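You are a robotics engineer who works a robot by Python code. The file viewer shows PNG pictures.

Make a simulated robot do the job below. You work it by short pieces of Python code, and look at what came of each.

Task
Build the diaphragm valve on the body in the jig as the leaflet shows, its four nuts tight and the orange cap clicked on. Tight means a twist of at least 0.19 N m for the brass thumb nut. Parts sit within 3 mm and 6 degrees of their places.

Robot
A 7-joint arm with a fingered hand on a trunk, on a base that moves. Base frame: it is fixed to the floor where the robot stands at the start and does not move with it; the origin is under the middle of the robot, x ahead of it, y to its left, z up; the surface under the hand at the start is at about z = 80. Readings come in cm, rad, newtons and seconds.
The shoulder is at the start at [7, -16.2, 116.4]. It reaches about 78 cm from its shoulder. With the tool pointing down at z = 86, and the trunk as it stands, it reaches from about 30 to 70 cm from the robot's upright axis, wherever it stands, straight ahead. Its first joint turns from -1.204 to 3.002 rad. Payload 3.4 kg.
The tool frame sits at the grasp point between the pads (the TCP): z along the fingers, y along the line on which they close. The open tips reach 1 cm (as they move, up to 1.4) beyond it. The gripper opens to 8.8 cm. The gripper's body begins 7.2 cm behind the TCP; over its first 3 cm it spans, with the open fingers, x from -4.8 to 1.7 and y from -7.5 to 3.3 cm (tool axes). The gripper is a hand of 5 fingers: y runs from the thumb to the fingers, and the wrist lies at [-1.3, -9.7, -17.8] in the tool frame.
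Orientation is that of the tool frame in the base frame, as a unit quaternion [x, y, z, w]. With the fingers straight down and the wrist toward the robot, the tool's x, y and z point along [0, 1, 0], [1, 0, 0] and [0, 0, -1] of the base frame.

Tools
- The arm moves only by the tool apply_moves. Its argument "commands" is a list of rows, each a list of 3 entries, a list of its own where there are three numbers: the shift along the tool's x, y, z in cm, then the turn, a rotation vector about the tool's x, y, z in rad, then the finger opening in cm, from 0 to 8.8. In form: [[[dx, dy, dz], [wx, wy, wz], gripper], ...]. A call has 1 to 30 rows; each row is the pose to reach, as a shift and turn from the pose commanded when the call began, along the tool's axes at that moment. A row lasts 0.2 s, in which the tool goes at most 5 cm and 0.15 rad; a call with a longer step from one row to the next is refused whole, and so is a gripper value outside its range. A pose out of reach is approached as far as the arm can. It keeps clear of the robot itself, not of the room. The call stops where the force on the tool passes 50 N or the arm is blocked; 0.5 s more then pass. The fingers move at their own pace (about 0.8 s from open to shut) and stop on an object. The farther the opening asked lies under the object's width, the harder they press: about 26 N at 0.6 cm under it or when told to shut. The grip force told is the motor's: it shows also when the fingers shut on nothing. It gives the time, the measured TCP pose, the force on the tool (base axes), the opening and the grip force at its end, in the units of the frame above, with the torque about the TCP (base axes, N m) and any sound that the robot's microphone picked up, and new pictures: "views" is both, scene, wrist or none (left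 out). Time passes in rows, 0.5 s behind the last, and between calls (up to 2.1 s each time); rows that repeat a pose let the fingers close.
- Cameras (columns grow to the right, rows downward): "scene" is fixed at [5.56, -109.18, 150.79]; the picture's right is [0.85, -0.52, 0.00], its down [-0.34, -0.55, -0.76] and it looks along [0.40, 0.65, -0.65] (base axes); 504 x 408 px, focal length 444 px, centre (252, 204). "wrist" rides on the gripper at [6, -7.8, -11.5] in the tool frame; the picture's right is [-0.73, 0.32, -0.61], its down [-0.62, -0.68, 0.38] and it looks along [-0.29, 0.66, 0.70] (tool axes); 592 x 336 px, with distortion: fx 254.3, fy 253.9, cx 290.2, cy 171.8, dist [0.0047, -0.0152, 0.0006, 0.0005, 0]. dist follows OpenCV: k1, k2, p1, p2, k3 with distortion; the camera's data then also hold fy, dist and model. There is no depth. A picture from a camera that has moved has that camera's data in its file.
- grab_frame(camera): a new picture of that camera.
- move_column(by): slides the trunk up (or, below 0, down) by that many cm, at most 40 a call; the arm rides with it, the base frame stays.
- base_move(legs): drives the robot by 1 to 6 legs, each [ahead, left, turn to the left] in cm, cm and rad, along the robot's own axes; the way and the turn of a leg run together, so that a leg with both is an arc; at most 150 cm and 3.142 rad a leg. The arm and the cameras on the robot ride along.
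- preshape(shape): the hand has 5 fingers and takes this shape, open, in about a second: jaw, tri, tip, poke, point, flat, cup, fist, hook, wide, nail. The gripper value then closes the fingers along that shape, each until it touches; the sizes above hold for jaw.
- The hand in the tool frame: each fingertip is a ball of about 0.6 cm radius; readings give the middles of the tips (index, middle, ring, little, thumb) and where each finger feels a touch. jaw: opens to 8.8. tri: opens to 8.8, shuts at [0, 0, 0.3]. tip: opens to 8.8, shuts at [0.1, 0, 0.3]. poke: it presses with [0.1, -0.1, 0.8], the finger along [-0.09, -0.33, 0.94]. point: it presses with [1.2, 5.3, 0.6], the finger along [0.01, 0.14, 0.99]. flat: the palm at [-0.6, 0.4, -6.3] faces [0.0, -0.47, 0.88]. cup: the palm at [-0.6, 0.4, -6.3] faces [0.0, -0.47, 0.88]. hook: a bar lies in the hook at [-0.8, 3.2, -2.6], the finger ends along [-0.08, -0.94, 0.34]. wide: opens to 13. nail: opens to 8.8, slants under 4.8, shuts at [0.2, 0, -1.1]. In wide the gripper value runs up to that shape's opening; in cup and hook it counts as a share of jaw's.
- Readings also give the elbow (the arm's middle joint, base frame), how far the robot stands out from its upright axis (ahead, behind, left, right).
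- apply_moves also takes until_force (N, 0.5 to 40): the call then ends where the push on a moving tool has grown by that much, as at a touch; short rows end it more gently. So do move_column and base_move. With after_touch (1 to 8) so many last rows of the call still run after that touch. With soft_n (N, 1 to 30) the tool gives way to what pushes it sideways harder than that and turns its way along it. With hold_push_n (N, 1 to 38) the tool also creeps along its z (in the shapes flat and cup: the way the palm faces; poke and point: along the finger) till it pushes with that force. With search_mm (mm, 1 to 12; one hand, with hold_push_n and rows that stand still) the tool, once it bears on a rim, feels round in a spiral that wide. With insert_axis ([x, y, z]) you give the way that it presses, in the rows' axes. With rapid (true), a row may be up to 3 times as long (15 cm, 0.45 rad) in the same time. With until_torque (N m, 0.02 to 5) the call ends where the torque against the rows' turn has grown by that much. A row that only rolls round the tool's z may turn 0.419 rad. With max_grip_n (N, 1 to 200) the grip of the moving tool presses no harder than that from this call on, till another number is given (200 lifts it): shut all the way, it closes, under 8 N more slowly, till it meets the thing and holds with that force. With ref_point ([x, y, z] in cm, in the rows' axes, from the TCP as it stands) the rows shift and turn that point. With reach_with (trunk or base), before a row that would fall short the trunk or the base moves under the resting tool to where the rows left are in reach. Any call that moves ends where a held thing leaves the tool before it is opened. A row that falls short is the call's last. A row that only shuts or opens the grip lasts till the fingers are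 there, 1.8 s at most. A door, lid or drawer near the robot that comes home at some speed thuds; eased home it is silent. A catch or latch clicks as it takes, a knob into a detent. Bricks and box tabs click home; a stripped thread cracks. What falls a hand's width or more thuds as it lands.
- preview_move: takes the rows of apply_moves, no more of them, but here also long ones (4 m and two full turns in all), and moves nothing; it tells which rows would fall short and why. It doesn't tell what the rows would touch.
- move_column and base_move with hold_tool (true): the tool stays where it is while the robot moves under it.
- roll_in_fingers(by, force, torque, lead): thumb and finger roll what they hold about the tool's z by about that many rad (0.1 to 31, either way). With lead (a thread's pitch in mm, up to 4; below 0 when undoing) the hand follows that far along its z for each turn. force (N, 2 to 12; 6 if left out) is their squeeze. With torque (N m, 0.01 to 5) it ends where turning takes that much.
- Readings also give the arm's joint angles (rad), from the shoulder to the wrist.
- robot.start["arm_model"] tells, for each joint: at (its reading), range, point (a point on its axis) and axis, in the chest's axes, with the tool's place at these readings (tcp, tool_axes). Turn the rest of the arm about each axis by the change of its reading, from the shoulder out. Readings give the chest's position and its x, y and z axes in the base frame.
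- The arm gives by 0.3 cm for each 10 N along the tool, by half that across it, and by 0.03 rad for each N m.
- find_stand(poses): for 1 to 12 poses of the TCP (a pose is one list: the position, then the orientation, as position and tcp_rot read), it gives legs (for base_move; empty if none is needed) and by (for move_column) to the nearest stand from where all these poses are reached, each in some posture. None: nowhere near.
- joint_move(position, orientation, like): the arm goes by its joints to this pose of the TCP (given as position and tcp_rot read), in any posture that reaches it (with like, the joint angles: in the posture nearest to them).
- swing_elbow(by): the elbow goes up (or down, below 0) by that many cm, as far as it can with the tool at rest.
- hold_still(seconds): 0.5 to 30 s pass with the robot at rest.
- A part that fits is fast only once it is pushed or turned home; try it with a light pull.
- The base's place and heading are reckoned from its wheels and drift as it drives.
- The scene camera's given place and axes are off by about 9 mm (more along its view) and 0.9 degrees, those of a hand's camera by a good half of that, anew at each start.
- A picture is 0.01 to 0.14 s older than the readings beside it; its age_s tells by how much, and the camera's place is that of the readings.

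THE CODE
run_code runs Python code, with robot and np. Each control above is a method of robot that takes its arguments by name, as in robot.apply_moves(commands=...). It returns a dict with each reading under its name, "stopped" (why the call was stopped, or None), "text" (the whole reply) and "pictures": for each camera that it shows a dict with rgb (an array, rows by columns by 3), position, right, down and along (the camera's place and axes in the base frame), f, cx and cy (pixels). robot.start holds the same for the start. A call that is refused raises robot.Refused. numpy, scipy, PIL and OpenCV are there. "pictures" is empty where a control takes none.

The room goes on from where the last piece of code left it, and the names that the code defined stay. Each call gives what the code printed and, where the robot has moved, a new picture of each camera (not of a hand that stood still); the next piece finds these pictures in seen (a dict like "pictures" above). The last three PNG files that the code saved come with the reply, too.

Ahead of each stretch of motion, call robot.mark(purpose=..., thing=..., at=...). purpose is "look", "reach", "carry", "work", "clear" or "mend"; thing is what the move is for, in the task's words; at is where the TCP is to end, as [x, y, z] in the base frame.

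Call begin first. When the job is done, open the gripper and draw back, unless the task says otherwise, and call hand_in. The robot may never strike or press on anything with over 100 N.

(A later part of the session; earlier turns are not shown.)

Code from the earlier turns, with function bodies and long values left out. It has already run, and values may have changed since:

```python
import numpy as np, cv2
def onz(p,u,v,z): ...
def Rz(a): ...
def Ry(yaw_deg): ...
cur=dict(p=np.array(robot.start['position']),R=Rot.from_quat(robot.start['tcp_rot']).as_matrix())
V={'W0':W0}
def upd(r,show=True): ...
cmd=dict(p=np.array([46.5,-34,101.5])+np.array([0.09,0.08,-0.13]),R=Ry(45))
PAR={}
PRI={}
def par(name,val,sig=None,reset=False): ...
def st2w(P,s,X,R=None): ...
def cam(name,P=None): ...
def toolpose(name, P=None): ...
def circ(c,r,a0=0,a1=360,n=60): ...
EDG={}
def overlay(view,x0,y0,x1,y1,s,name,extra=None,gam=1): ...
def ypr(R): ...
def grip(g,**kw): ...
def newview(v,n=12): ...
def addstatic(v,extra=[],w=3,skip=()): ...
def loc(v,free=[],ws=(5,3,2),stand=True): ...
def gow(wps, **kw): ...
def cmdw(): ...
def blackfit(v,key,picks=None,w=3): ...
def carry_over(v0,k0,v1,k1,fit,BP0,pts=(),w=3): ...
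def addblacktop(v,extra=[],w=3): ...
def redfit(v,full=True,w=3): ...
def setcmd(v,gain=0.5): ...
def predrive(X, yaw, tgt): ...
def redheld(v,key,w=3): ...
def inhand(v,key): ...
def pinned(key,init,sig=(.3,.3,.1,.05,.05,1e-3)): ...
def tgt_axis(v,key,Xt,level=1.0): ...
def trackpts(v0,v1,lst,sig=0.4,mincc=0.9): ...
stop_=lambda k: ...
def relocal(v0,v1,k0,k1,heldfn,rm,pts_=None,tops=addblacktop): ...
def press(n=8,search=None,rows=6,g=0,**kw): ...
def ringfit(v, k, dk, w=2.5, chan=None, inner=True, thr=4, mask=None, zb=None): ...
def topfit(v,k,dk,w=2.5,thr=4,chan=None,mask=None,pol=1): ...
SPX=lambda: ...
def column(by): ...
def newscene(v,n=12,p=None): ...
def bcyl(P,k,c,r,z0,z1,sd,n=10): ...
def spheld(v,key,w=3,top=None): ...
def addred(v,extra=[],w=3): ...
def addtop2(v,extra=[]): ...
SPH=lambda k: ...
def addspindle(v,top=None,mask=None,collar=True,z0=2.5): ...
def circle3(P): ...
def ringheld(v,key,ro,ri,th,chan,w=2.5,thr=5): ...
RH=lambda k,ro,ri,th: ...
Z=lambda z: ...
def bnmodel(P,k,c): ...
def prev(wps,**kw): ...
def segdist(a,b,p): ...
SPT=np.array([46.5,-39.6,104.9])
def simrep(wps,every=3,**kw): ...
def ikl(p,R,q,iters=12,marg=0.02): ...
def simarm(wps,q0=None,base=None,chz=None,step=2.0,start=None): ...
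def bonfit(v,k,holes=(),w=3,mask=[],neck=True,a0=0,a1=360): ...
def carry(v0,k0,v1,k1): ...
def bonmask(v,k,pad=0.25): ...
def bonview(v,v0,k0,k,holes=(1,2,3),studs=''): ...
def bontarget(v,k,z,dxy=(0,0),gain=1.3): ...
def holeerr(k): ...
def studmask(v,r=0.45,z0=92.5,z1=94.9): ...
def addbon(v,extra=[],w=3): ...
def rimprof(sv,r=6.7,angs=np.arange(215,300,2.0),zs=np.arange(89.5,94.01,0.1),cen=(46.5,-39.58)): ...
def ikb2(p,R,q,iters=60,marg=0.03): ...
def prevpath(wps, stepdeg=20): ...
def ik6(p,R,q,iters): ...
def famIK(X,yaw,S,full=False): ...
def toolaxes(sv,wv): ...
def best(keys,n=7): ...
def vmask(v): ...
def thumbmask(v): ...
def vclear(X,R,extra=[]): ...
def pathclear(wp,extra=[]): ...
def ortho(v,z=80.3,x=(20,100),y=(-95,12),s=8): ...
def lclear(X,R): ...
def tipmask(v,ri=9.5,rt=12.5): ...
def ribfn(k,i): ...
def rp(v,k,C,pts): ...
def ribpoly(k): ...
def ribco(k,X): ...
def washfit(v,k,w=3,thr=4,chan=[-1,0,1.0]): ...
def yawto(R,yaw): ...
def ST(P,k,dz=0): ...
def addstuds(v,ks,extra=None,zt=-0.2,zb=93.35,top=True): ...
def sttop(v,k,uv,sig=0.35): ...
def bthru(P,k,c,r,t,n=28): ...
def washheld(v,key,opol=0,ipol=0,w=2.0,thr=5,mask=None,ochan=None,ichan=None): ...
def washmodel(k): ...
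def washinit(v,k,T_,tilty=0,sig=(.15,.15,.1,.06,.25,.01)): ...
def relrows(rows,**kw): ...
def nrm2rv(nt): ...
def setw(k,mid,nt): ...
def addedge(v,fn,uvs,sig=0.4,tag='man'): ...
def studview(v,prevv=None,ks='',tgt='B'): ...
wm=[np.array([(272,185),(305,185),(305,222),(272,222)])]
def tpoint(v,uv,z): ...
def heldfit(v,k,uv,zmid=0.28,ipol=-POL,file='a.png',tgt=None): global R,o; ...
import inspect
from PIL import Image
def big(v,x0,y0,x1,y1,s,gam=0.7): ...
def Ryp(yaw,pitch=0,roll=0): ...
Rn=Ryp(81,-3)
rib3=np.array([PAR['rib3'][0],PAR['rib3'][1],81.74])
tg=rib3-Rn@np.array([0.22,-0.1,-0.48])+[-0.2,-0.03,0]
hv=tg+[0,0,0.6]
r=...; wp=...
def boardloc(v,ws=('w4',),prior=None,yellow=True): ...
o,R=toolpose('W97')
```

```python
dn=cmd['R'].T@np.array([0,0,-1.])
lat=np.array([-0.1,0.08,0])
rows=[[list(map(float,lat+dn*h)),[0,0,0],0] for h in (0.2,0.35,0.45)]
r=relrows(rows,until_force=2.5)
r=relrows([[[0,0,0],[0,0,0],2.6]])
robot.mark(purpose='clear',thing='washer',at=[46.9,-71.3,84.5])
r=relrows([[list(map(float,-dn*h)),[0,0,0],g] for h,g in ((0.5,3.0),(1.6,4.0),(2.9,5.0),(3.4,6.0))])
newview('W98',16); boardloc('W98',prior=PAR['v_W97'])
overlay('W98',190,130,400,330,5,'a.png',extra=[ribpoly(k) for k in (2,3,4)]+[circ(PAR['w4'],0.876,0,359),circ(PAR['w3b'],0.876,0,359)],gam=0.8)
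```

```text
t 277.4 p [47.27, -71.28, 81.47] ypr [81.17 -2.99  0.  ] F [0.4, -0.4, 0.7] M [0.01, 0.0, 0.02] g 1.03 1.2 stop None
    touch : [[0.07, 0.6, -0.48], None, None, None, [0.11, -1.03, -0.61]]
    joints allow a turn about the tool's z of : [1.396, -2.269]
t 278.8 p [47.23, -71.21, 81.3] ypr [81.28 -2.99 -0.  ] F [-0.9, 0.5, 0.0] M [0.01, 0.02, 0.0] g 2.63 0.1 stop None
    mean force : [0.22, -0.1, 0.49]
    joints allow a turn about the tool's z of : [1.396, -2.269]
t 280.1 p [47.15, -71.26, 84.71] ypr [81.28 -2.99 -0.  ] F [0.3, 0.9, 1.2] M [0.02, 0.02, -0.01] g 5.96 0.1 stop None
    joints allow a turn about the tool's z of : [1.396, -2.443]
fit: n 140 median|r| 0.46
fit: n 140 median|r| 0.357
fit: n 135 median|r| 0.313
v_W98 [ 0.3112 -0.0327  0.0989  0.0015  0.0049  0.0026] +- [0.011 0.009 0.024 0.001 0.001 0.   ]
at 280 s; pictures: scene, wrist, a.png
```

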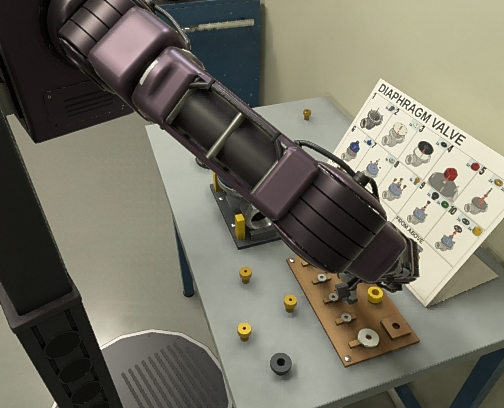

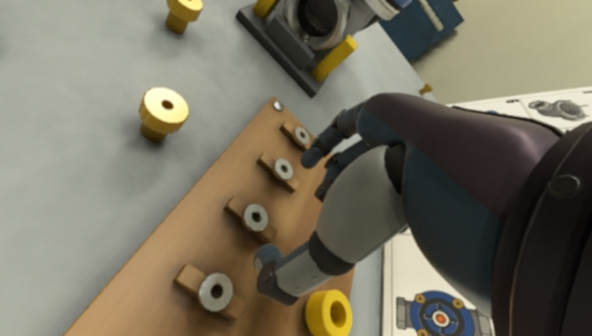

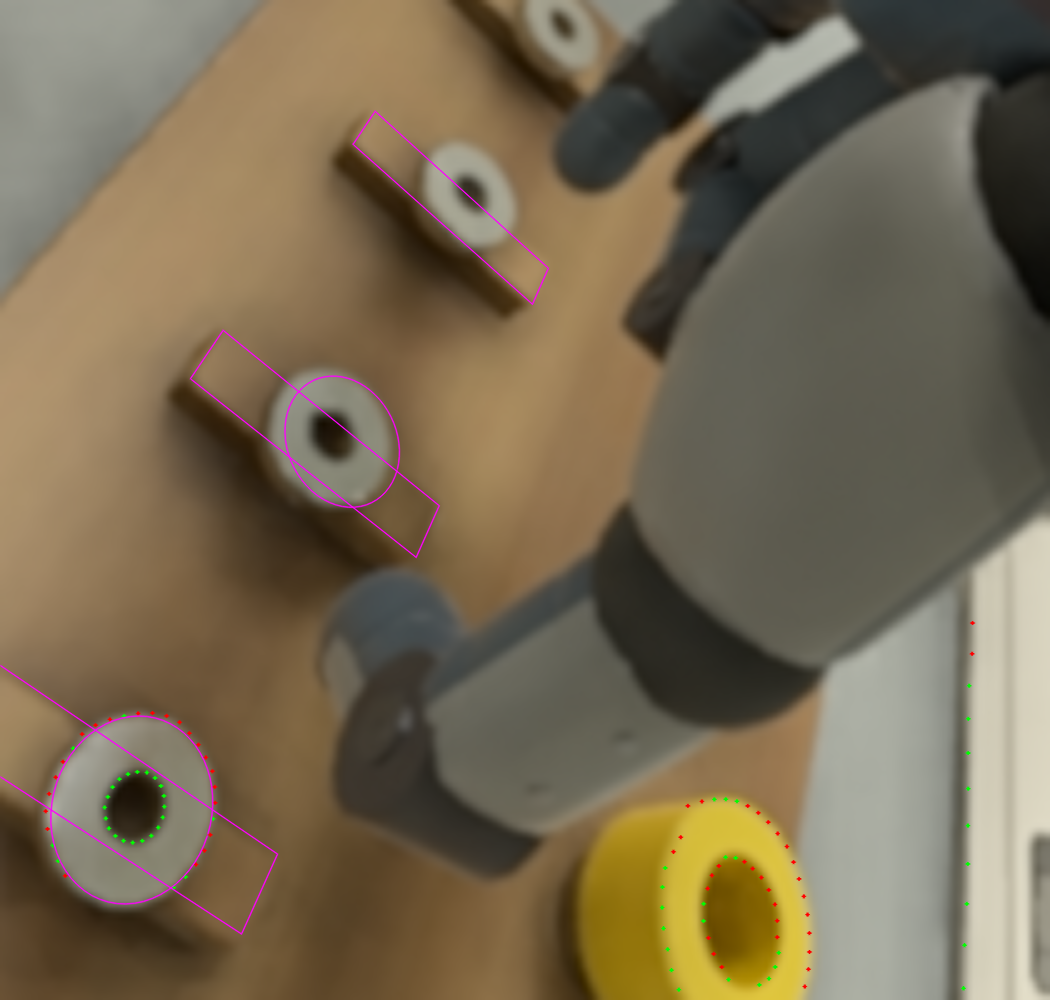

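```python
v='W98'
X=onz(cam(v),190+331/5-0.5,130+435/5-0.5,82.18); par('w3c',X,[.3,.3,.03],reset=True)
washfit(v,'w3c'); washfit(v,'w2'); washfit(v,'w1d'); loc(v,free=['w3c'],stand=False,ws=(2,1.5))
print(ribco(3,PAR['w3c']))
def pickpose(k,yaw=79,v=np.array([0.3,0.0,0.03]),zt=0.09,xy=(-0.1,-0.03)):
    R=Ry(yaw); return PAR[k][:3]-R@np.array([xy[0],xy[1],zt])-v,R
Xp,Rp=pickpose('w3c'); print(Xp)
robot.mark(purpose='reach',thing='washer',at=[float(x) for x in Xp])
r=upd(robot.preshape(shape='tri')); cur['g']=r['grip_width']
r=gow([(Xp+[0,0,1.6],Rp,3.4),(Xp+[0,0,0.5],Rp,2.8),(Xp,Rp,2.8)],v=1.6)
newview('W99',24); boardloc('W99',ws=('w2','w3c','w4'),prior=PAR['v_W89'])
o,R=toolpose('W99'); print(o,'washer top in tool',(R.T@(PAR['w3c'][:3]-o)).round(2),ypr(R))
overlay('W99',230,150,350,260,8,'a.png',gam=0.8)
```

```text
fit: n 290 median|r| 0.331
fit: n 292 median|r| 0.328
v_W98 [ 0.3117 -0.0366  0.037   0.0027  0.003   0.0023] +- [0.012 0.009 0.019 0.001 0.001 0.   ]
w3c [ 46.724 -71.308  82.222] +- [0.015 0.018 0.028]
[-0.08 -0.09  0.48]
[ 46.33139813 -71.25968375  82.28154811]
t 281.0 p [47.13, -71.24, 84.69] ypr [81.28 -2.99 -0.  ] F [0.5, 0.7, -0.4] M [-0.01, -0.02, 0.01] g 7.96 0.1 stop None
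t 282.4 p [46.58, -71.4, 82.24] ypr [78.98  0.01  0.11] F [-0.1, 0.5, -0.6] M [-0.02, -0.01, 0.01] g 2.99 0.3 stop None
    joints allow a turn about the tool's z of : [1.396, -2.793]
fit: n 172 median|r| 0.491
fit: n 172 median|r| 0.468
fit: n 165 median|r| 0.425
v_W99 [ 0.3321 -0.2329 -0.1117  0.0134 -0.0013  0.0068] +- [0.011 0.01  0.021 0.001 0.001 0.   ]
[ 46.43758721 -71.25929014  82.25278157] washer top in tool [-0.29  0.    0.03] [79.36 -0.93  0.17]
at 282 s; pictures: scene, wrist, a.png
```

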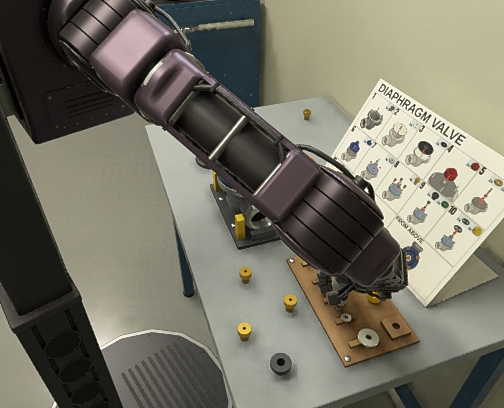

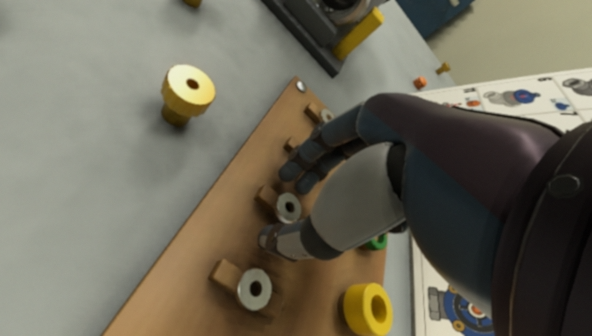

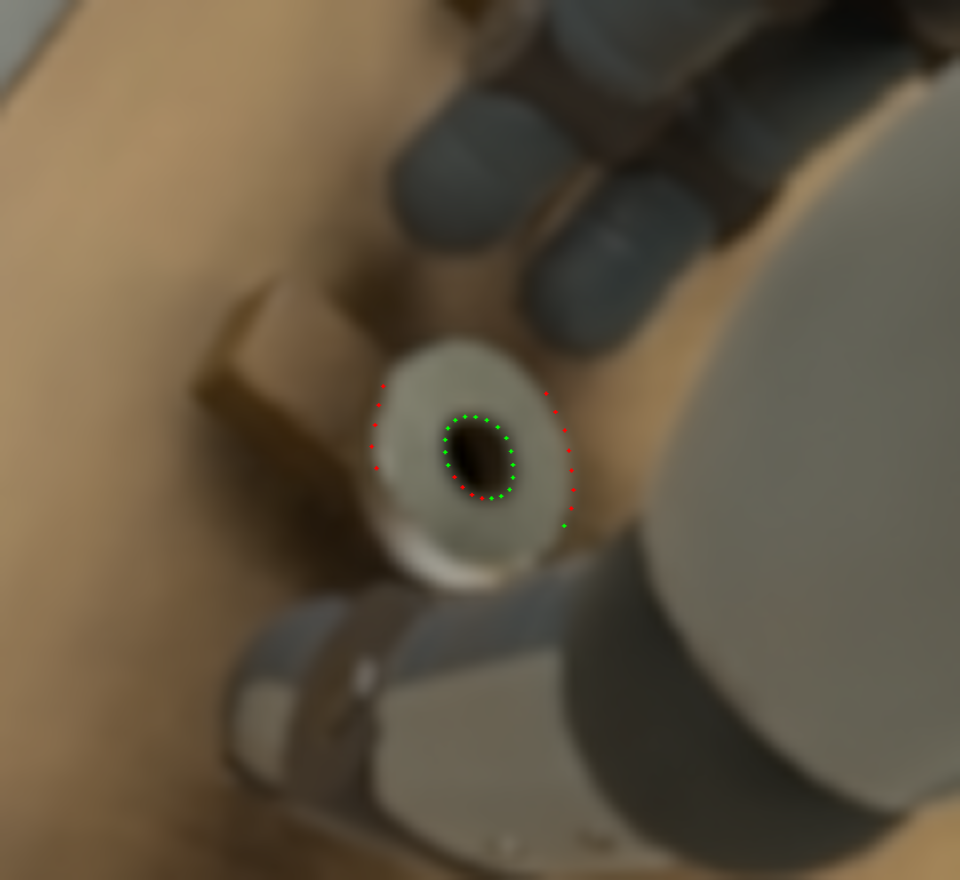

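```python
for zt in (0.03,0.12): print(tpoint('W99',(230+479/8-0.5,150+457/8-0.5),zt).round(2))
r=relrows([[[-0.15,0.03,0],[0,0,0],2.6],[[-0.27,0.05,0],[0,0,0],2.3]])
newview('W100',24)
PRI['v_W100']=(PAR['v_W89'].copy(),np.array([.1,.1,.06,.001,.001,.001])); PAR['v_W100'][:]=PRI['v_W100'][0]
for k in ('w3c','w4'): washfit('W100',k)
loc('W100',stand=False,ws=(4,3,2))
o,R=toolpose('W100'); print(o,'washer top in tool',(R.T@(PAR['w3c'][:3]-o)).round(2),ypr(R))
overlay('W100',190,130,400,330,5,'a.png',gam=0.8,extra=[ribpoly(k) for k in (2,3,4)]+[circ(PAR['yellow'],1.4,0,359)])
```

```text
[-0.29  0.02  0.03]
[-0.33  0.09  0.12]
t 283.3 p [46.85, -71.44, 82.33] ypr [79.09  0.01  0.11] F [0.7, -0.1, 0.4] M [-0.02, 0.02, 0.03] g 2.22 0.1 stop None
    joints allow a turn about the tool's z of : [1.396, -2.443]
fit: n 73 median|r| 0.307
fit: n 74 median|r| 0.288
fit: n 74 median|r| 0.293
v_W100 [ 0.3613  0.0315 -0.0376  0.0035  0.0041 -0.    ] +- [0.015 0.013 0.021 0.001 0.001 0.001]
[ 46.78320142 -71.25251084  82.22042665] washer top in tool [ 0.05 -0.07 -0.  ] [79.   -0.28  0.33]
at 283 s; pictures: scene, wrist, a.png
```

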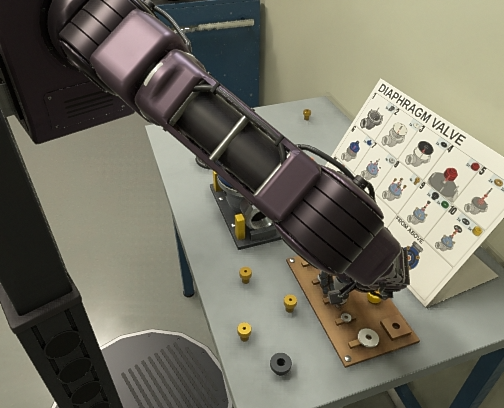

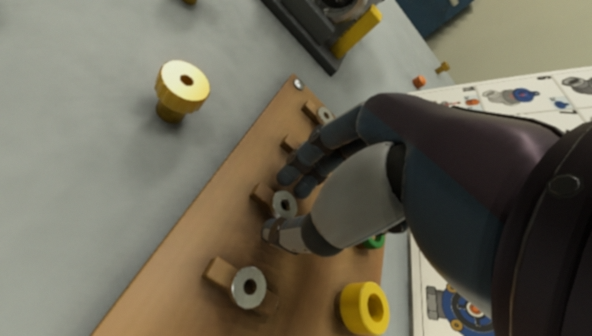

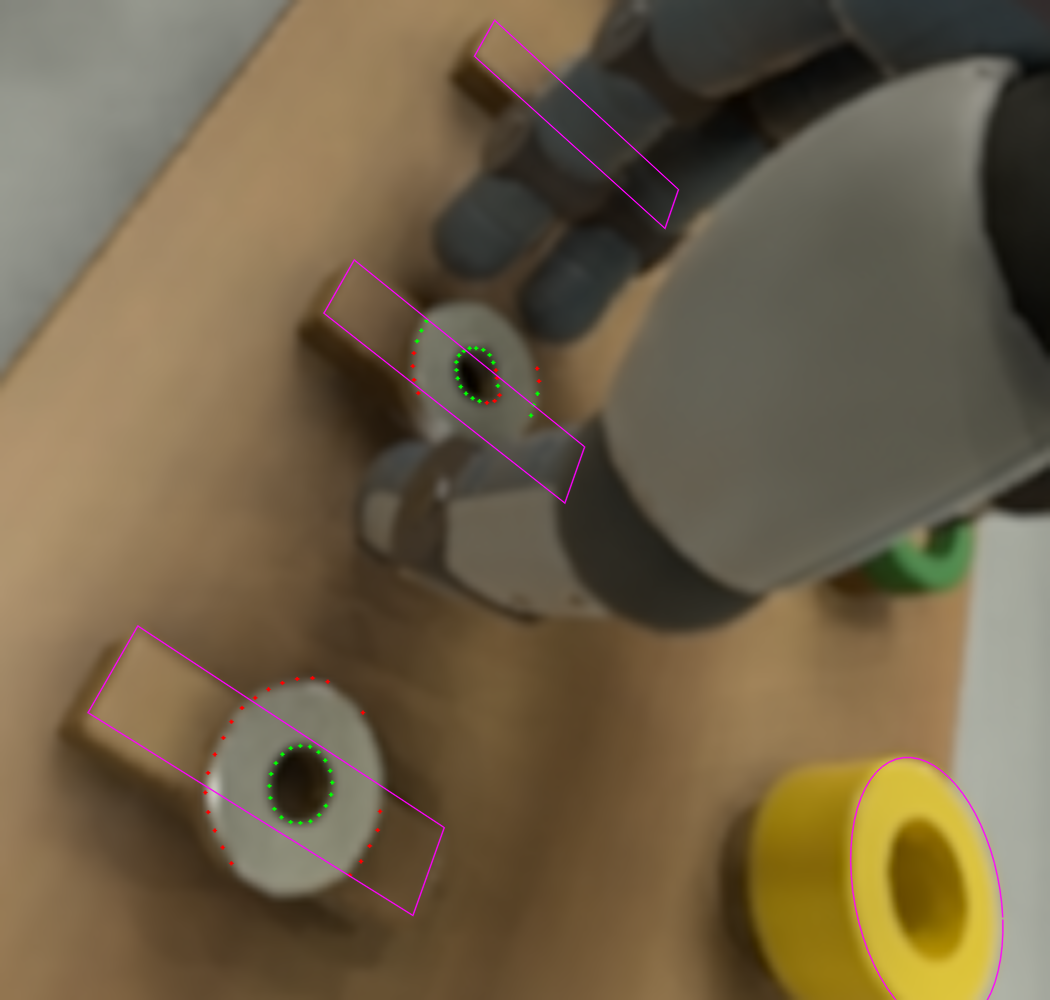

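```python
r=grip(0,max_grip_n=1.3)
newview('W101',24)
print(r['fingertips'])
Image.fromarray(np.hstack([big(v,262,182,317,232,13) for v in ('W90','W101')])).save('a.png')
```

```text
t 284.3 p [46.85, -71.45, 82.33] ypr [79.09  0.01  0.11] F [0.1, 0.6, -0.3] M [-0.01, 0.01, 0.03] g 0.91 2.1 stop None
    mean force : [0.14, 0.29, 0.16]
    touch : [[0.41, 0.92, 0.35], [-0.42, 0.82, 0.22], None, None, [-0.04, -0.89, 0.26]]
    joints allow a turn about the tool's z of : [1.396, -2.443]
[[0.8, 1.18, 0.42], [-0.73, 1.21, 0.39], [-2.11, -0.62, -4.7], [-3.06, -0.74, -5.14], [0.01, -1.21, 0.3]]
at 284 s; pictures: scene, wrist, a.png
```

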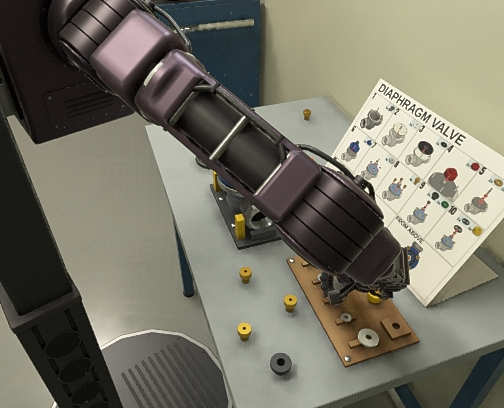

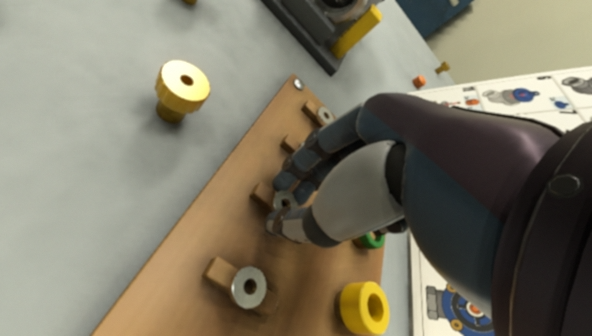

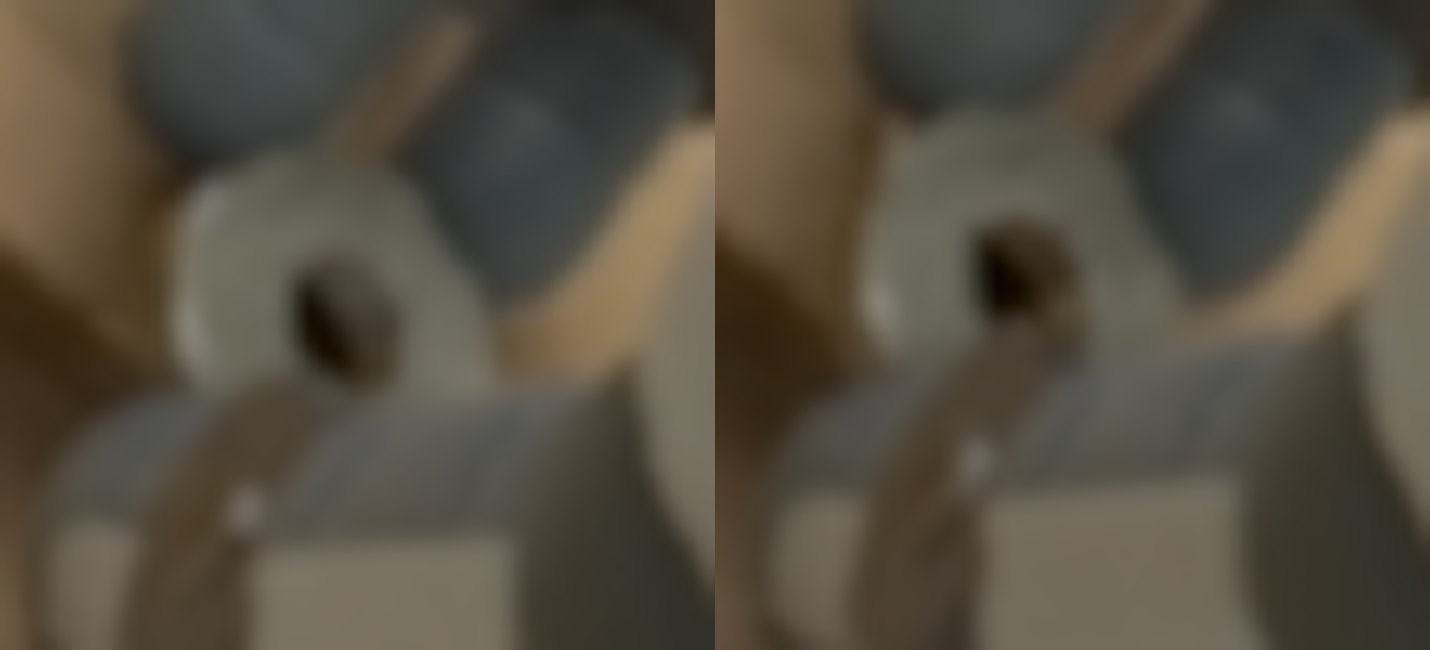

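```python
for zt in (0.0,0.1,0.2): print(tpoint('W101',(285.3,203.0),zt).round(2))
cw=st2w(PAR,5,np.array([51.455,-36.69,94.67]),Ry(118))[0]; offB=toolpose('W94')[0]-cw; print('off',offB)
RB=Ry(117.7)
XB=ST(PAR,'B')-RB@np.array([0.02,0.03,0.48+0.55])-offB; print(XB)
pc=cmdw()[0]
wp=[(pc+[0,0,3],Ry(79),0),(np.array([52,-60,93.]),Ry(90),0),(np.array([55.5,-43,99.5]),Ry(110),0),(XB+[0.6,0,2.2],RB,0),(XB+[0,0,0.7],RB,0),(XB,RB,0)]
pathclear(wp); print([lclear(w[0],w[1])[0] for w in wp]); print(prev(wp)[:60])
```

```text
[0.07 0.02 0.  ]
[0.02 0.09 0.1 ]
[-0.03  0.17  0.2 ]
off [-0.03279277  0.09527002 -0.11919573]
[ 51.43757698 -36.48294335  95.88732718]
clear [(20.2, 7), (10.3, 7), (5.2, 7), (3.5, 6), (2.4, 0), (2.0, 0)] elbow 23.8 fore 9.7
[np.float64(13.59), np.float64(14.18), np.float64(16.03), np.float64(18.53), np.float64(18.3), np.float64(17.95)]
every row is in reach
fingertips at the last pose, as now be
at 284 s; pictures: scene, wrist
```

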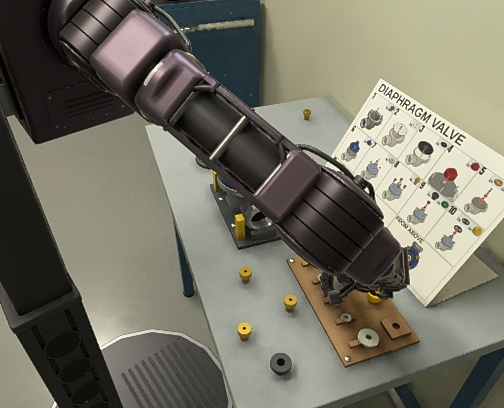

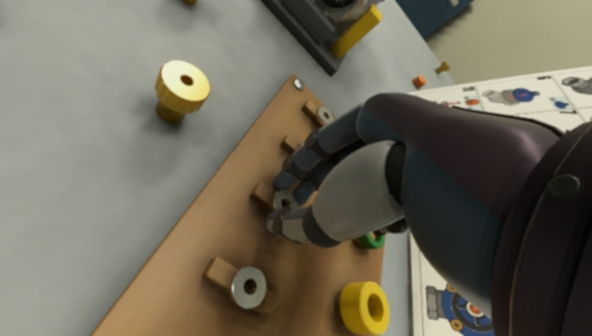

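```python
robot.mark(purpose='carry',thing='washer',at=[float(x) for x in XB-[0,0,0.7]])
r=gow(wp,v=3.6)
def studview2(v,prevv,ks,tgt):
    newview(v,32); PRI['v_'+v]=(np.array([0.2,0.05,0,0,0,0.]) if prevv is None else PAR['v_'+prevv].copy(),np.array([.15,.15,.08,.002,.002,.002])); PAR['v_'+v][:]=PRI['v_'+v][0]
    addbon(v,wm); addstuds(v,ks); addstuds(v,tgt,wm,-0.8)
    loc(v,stand=False,ws=(4,3,2)); o,R=toolpose(v); s_=R.T@(ST(PAR,tgt)-o); print('stud in tool',s_.round(2),ypr(R)); return o,R,s_
o,R,s_=studview2('W102','W92','CD','B')
S=ST(PAR,'B')
overlay('W102',245,178,317,238,12,'a.png',extra=[circ(S,0.21,0,359),circ([S[0],S[1],93.0],0.295,0,359),circ([S[0],S[1],93.0],0.36,0,359)],gam=0.7)
Image.fromarray(np.hstack([big(v,250,182,312,237,12) for v in ('W92','W102')])).save('b.png')
print(r['fingertips'])
```

```text
t 287.7 p [51.69, -36.55, 95.69] ypr [117.66  -0.08  -0.14] F [0.1, -0.7, 0.1] M [0.01, -0.02, -0.01] g 0.94 1.3 stop None
    touch : [[0.35, 0.92, 0.45], [-0.44, 0.87, 0.33], None, None, [0.0, -0.73, 0.26]]
    joints allow a turn about the tool's z of : [1.745, -2.094]
fit: n 46 median|r| 0.236
fit: n 108 median|r| 0.165
fit: n 109 median|r| 0.16
v_W102 [ 0.022   0.0336  0.0166 -0.0015 -0.0028  0.0007] +- [0.009 0.013 0.008 0.001 0.001 0.001]
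stud in tool [0.14 0.09 0.95] [117.52   0.02  -0.07]
[[0.8, 1.18, 0.42], [-0.73, 1.21, 0.39], [-2.06, -0.55, -4.76], [-3.02, -0.67, -5.3], [0.01, -1.21, 0.3]]
at 288 s; pictures: scene, wrist, a.png, b.png
```

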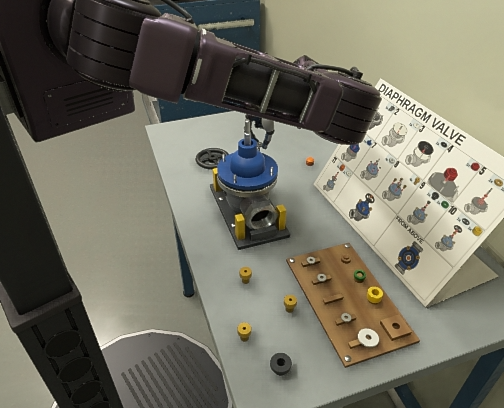

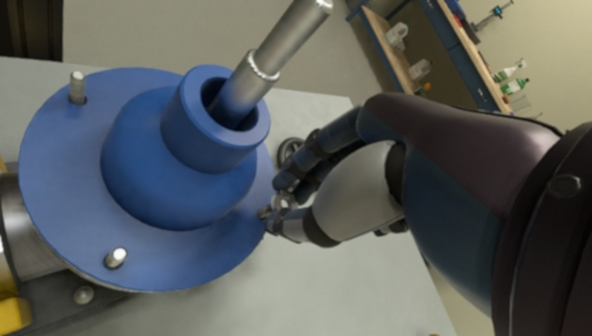

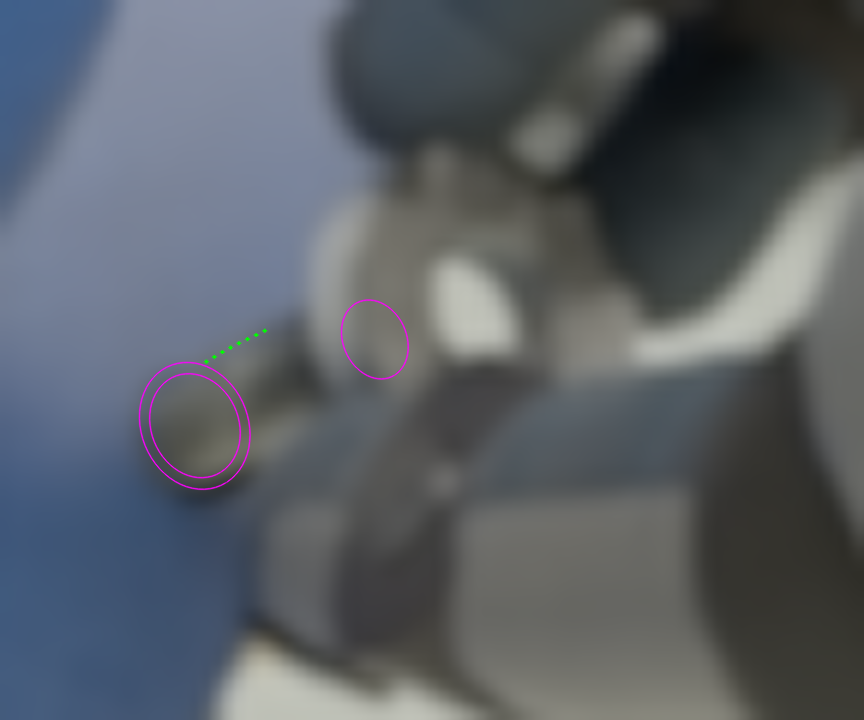

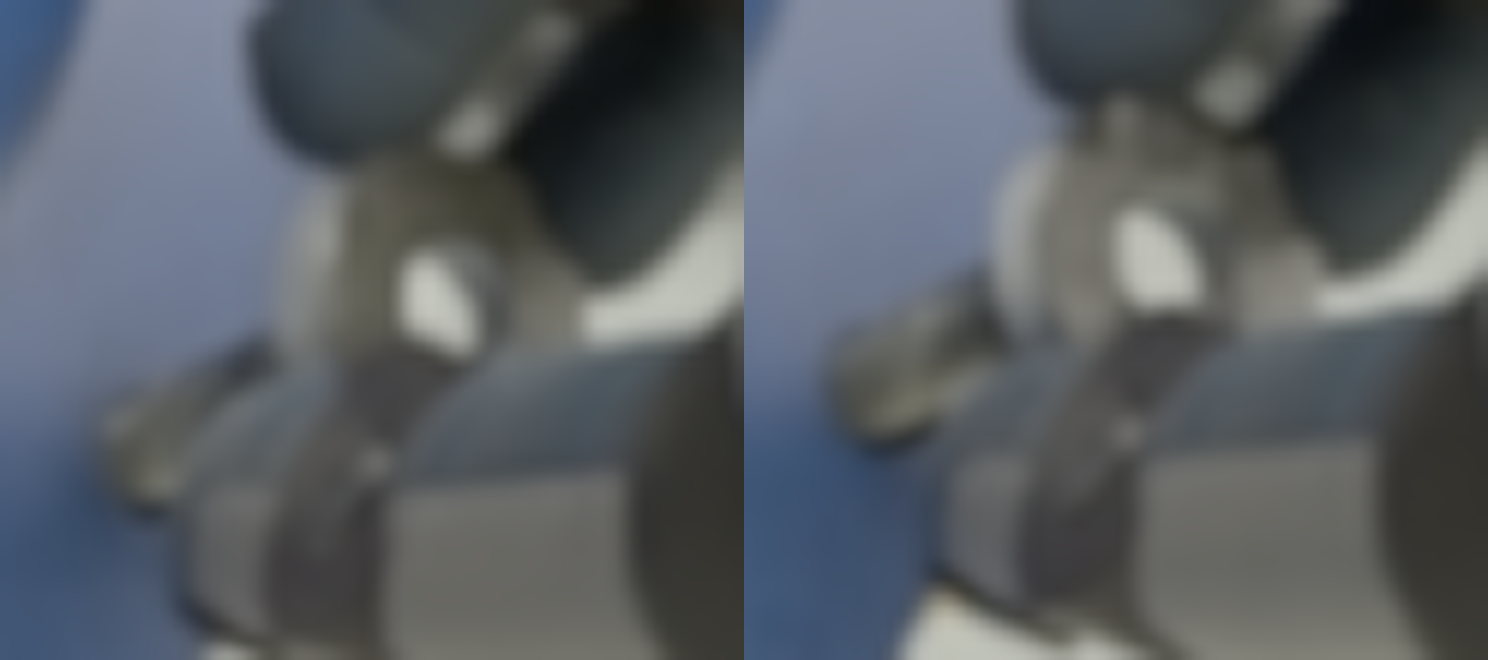

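```python
print(tpoint('W102',(284.0,203.3),0.28).round(2),tpoint('W92',(286.2,206.7),0.17).round(2))
r=relrows([[[0.10,0.02,0.2],[0,0,0],0],[[0.10,0.02,0.36],[0,0,0],0]])
o,R,s_=studview2('W103','W102','CD','B')
ex=[circ(S,0.21,0,359),circ([S[0],S[1],93.0],0.295,0,359)]
overlay('W103',255,182,305,227,14,'t.png',extra=ex,gam=0.7)
Image.fromarray(np.vstack([np.hstack([big(v,255,182,305,227,14) for v in ('W102','W103')]),np.hstack([np.array(Image.open('t.png'))]*2)])).save('a.png')
```

```text
[0.01 0.14 0.28] [-0.16 -0.03  0.17]
t 289.1 p [51.51, -36.65, 95.48] ypr [117.66  -0.08  -0.14] F [0.3, -1.2, 0.3] M [0.03, 0.0, 0.0] g 0.94 1.5 stop None
    touch : [[0.37, 0.92, 0.42], [-0.48, 0.92, 0.34], None, None, [0.04, -0.65, 0.27]]
    joints allow a turn about the tool's z of : [1.745, -2.094]
fit: n 103 median|r| 0.182
fit: n 101 median|r| 0.184
fit: n 101 median|r| 0.18
v_W103 [ 0.1087  0.0859 -0.1212 -0.0025 -0.0011 -0.0003] +- [0.009 0.014 0.008 0.001 0.001 0.001]
stud in tool [-0.02  0.05  0.6 ] [117.5    0.02  -0.14]
at 289 s; pictures: scene, wrist, t.png, a.png
```

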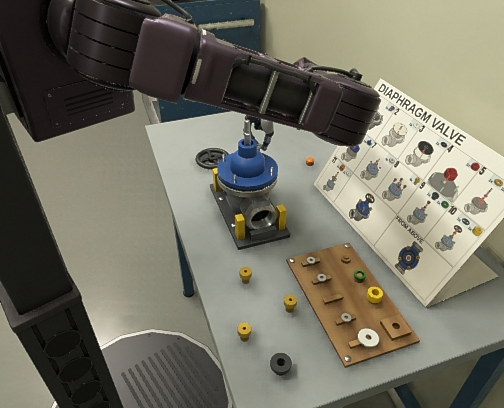

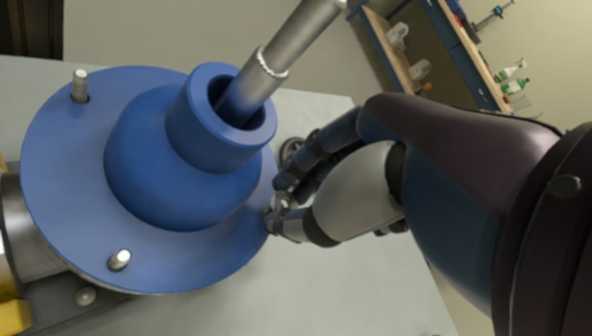

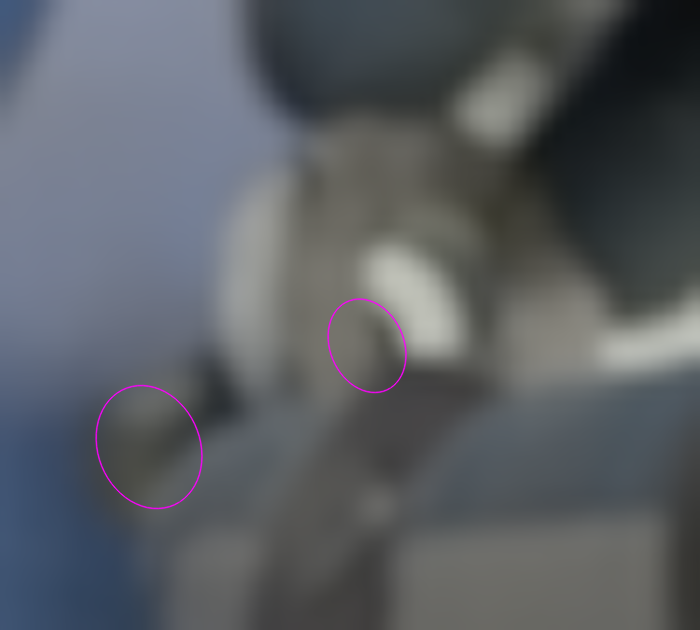

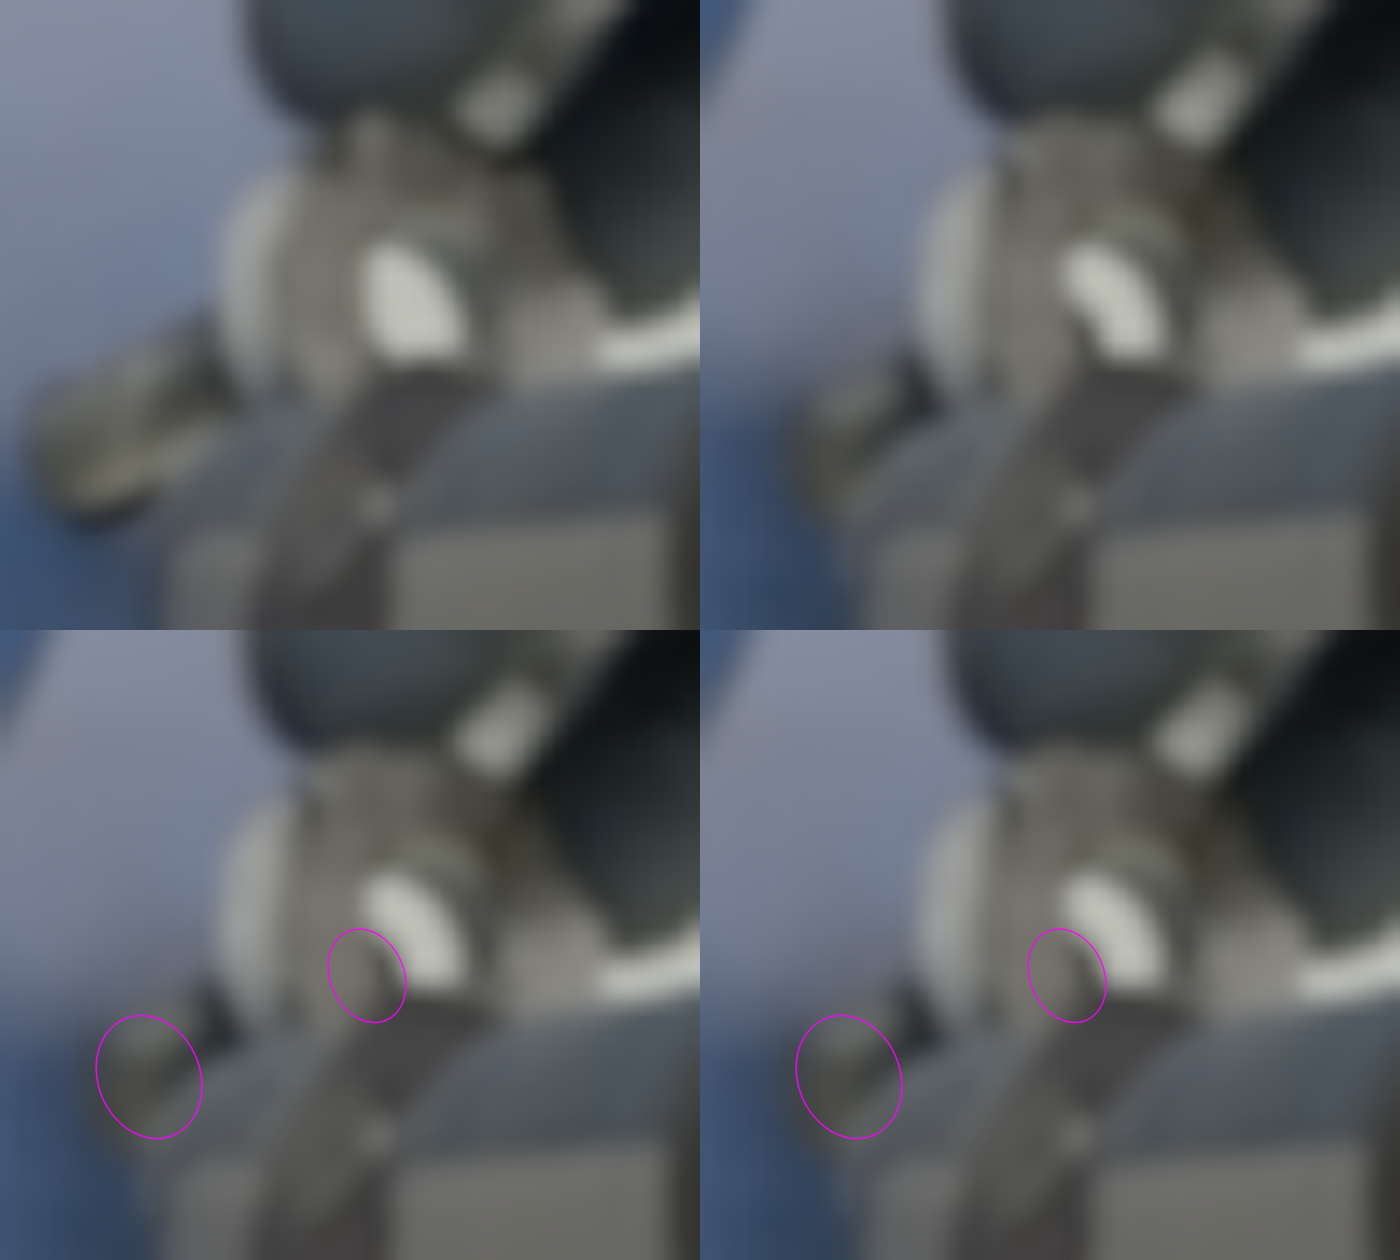

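```python
r=relrows([[[-0.02,-0.03,0.12],[0,0,0],0],[[-0.02,-0.03,0.22],[0,0,0],0],[[-0.02,-0.03,0.30],[0,0,0],0]])
o,R,s_=studview2('W104','W103','CD','B')
overlay('W104',255,182,305,227,14,'t.png',extra=ex,gam=0.7)
Image.fromarray(np.vstack([np.hstack([big(v,255,182,305,227,14) for v in ('W103','W104')]),np.hstack([np.array(Image.open('t.png'))]*2)])).save('a.png')
```

```text
t 289.9 p [51.7, -36.61, 95.21] ypr [117.54  -0.08  -0.14] F [-1.3, 0.0, -0.4] M [0.0, -0.03, -0.01] g 0.94 1.7 stop None
    touch : [[0.42, 0.95, 0.4], [-0.41, 0.94, 0.37], None, None, [-0.05, -0.72, 0.28]]
    joints allow a turn about the tool's z of : [1.745, -2.094]
fit: n 100 median|r| 0.201
fit: n 101 median|r| 0.197
fit: n 101 median|r| 0.198
v_W104 [ 0.128   0.0372  0.0998 -0.0024 -0.0001 -0.0005] +- [0.008 0.014 0.007 0.001 0.001 0.001]
stud in tool [-0.05  0.13  0.37] [117.44   0.08  -0.12]
at 290 s; pictures: scene, wrist, t.png, a.png
```

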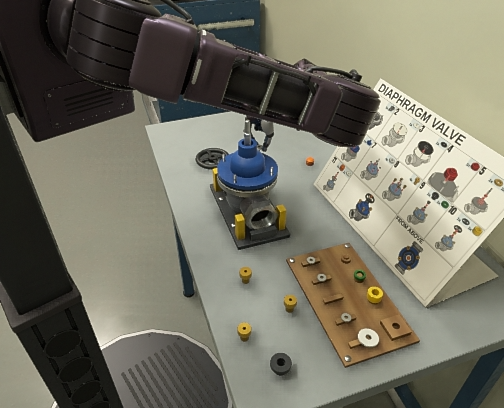

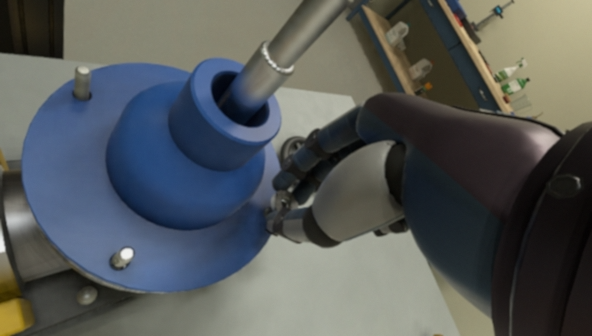

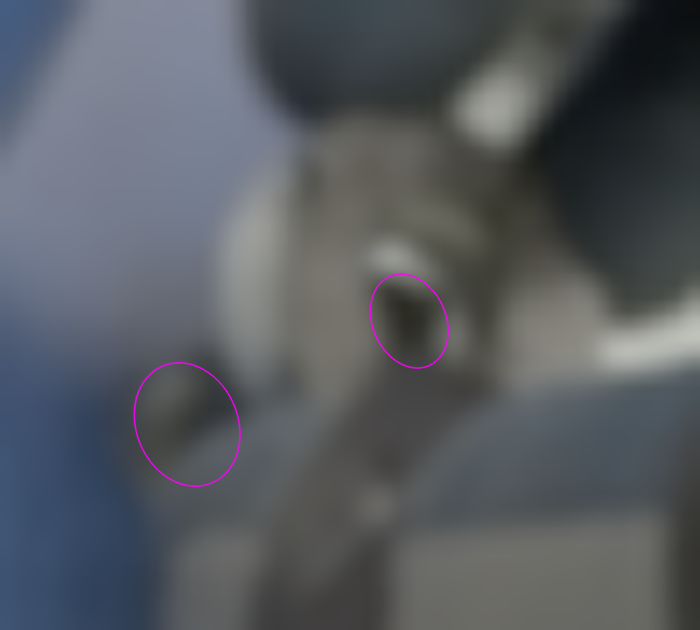

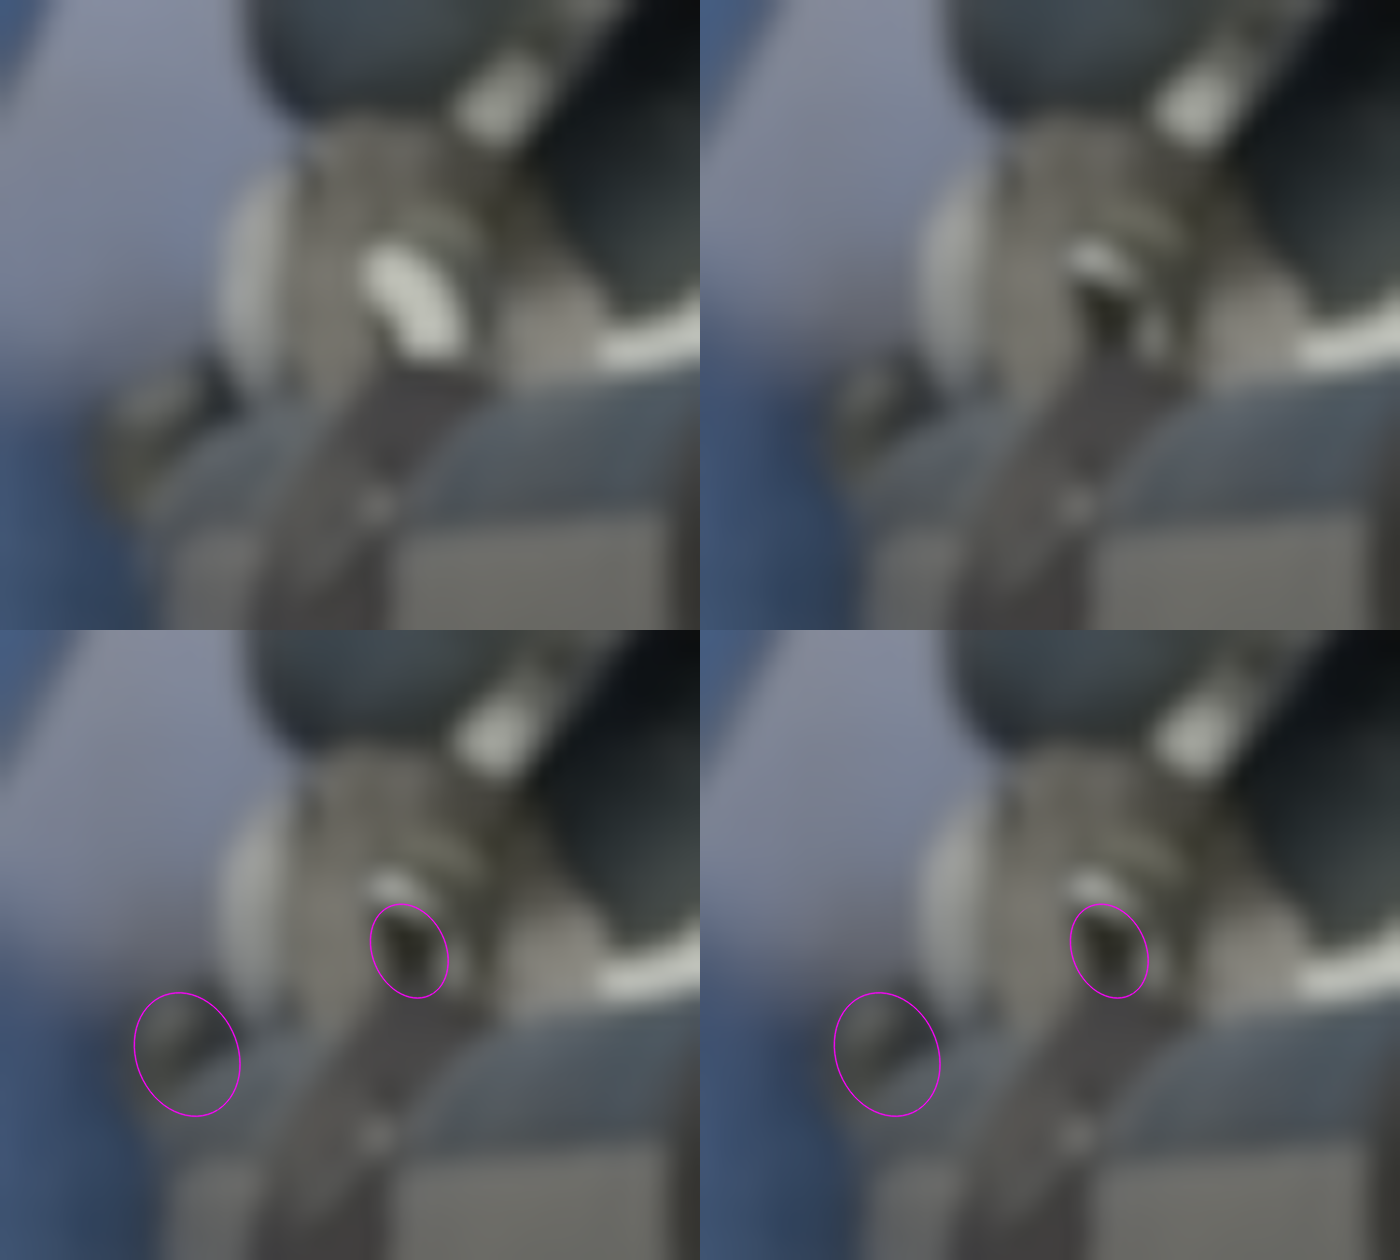

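```python
def wshift(v0,v1,box=(270,192,281,208)):
    x0,y0,x1,y1=box
    a=V[v0]['rgb'].mean(2).astype(np.float32); b=V[v1]['rgb'].mean(2).astype(np.float32)
    A=cv2.resize(a[y0:y1,x0:x1],None,fx=8,fy=8,interpolation=cv2.INTER_CUBIC); B=cv2.resize(b[y0-4:y1+4,x0-4:x1+4],None,fx=8,fy=8,interpolation=cv2.INTER_CUBIC)
    m=cv2.matchTemplate(B,A,cv2.TM_CCOEFF_NORMED); j,i=np.unravel_index(m.argmax(),m.shape); return (i/8-4,j/8-4,round(float(m.max()),3))
print(wshift('W103','W104'))
r=relrows([[[0,0,0.12],[0,0,0],0],[[0,0,0.26],[0,0,0],0]])
o,R,s_=studview2('W105','W104','CD','B'); print(wshift('W104','W105'))
Image.fromarray(np.hstack([big(v,255,182,305,227,14) for v in ('W104','W105')])).save('a.png')
```

```text
(np.float64(0.125), np.float64(-0.5), 0.979)
t 290.5 p [51.64, -36.58, 94.81] ypr [117.54  -0.08  -0.14] F [0.4, 0.4, 0.3] M [-0.04, 0.0, 0.0] g 0.95 1.3 stop None
    touch : [[0.38, 0.93, 0.44], [-0.41, 0.93, 0.34], None, None, [-0.05, -0.7, 0.23]]
    joints allow a turn about the tool's z of : [1.745, -2.094]
fit: n 100 median|r| 0.213
fit: n 100 median|r| 0.201
fit: n 100 median|r| 0.202
v_W105 [ 0.1219  0.1173 -0.0091 -0.0041 -0.0002  0.0005] +- [0.008 0.014 0.007 0.001 0.001 0.001]
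stud in tool [-0.03  0.12  0.08] [117.45   0.08  -0.08]
(np.float64(0.25), np.float64(-0.5), 0.965)
at 291 s; pictures: scene, wrist, a.png
```

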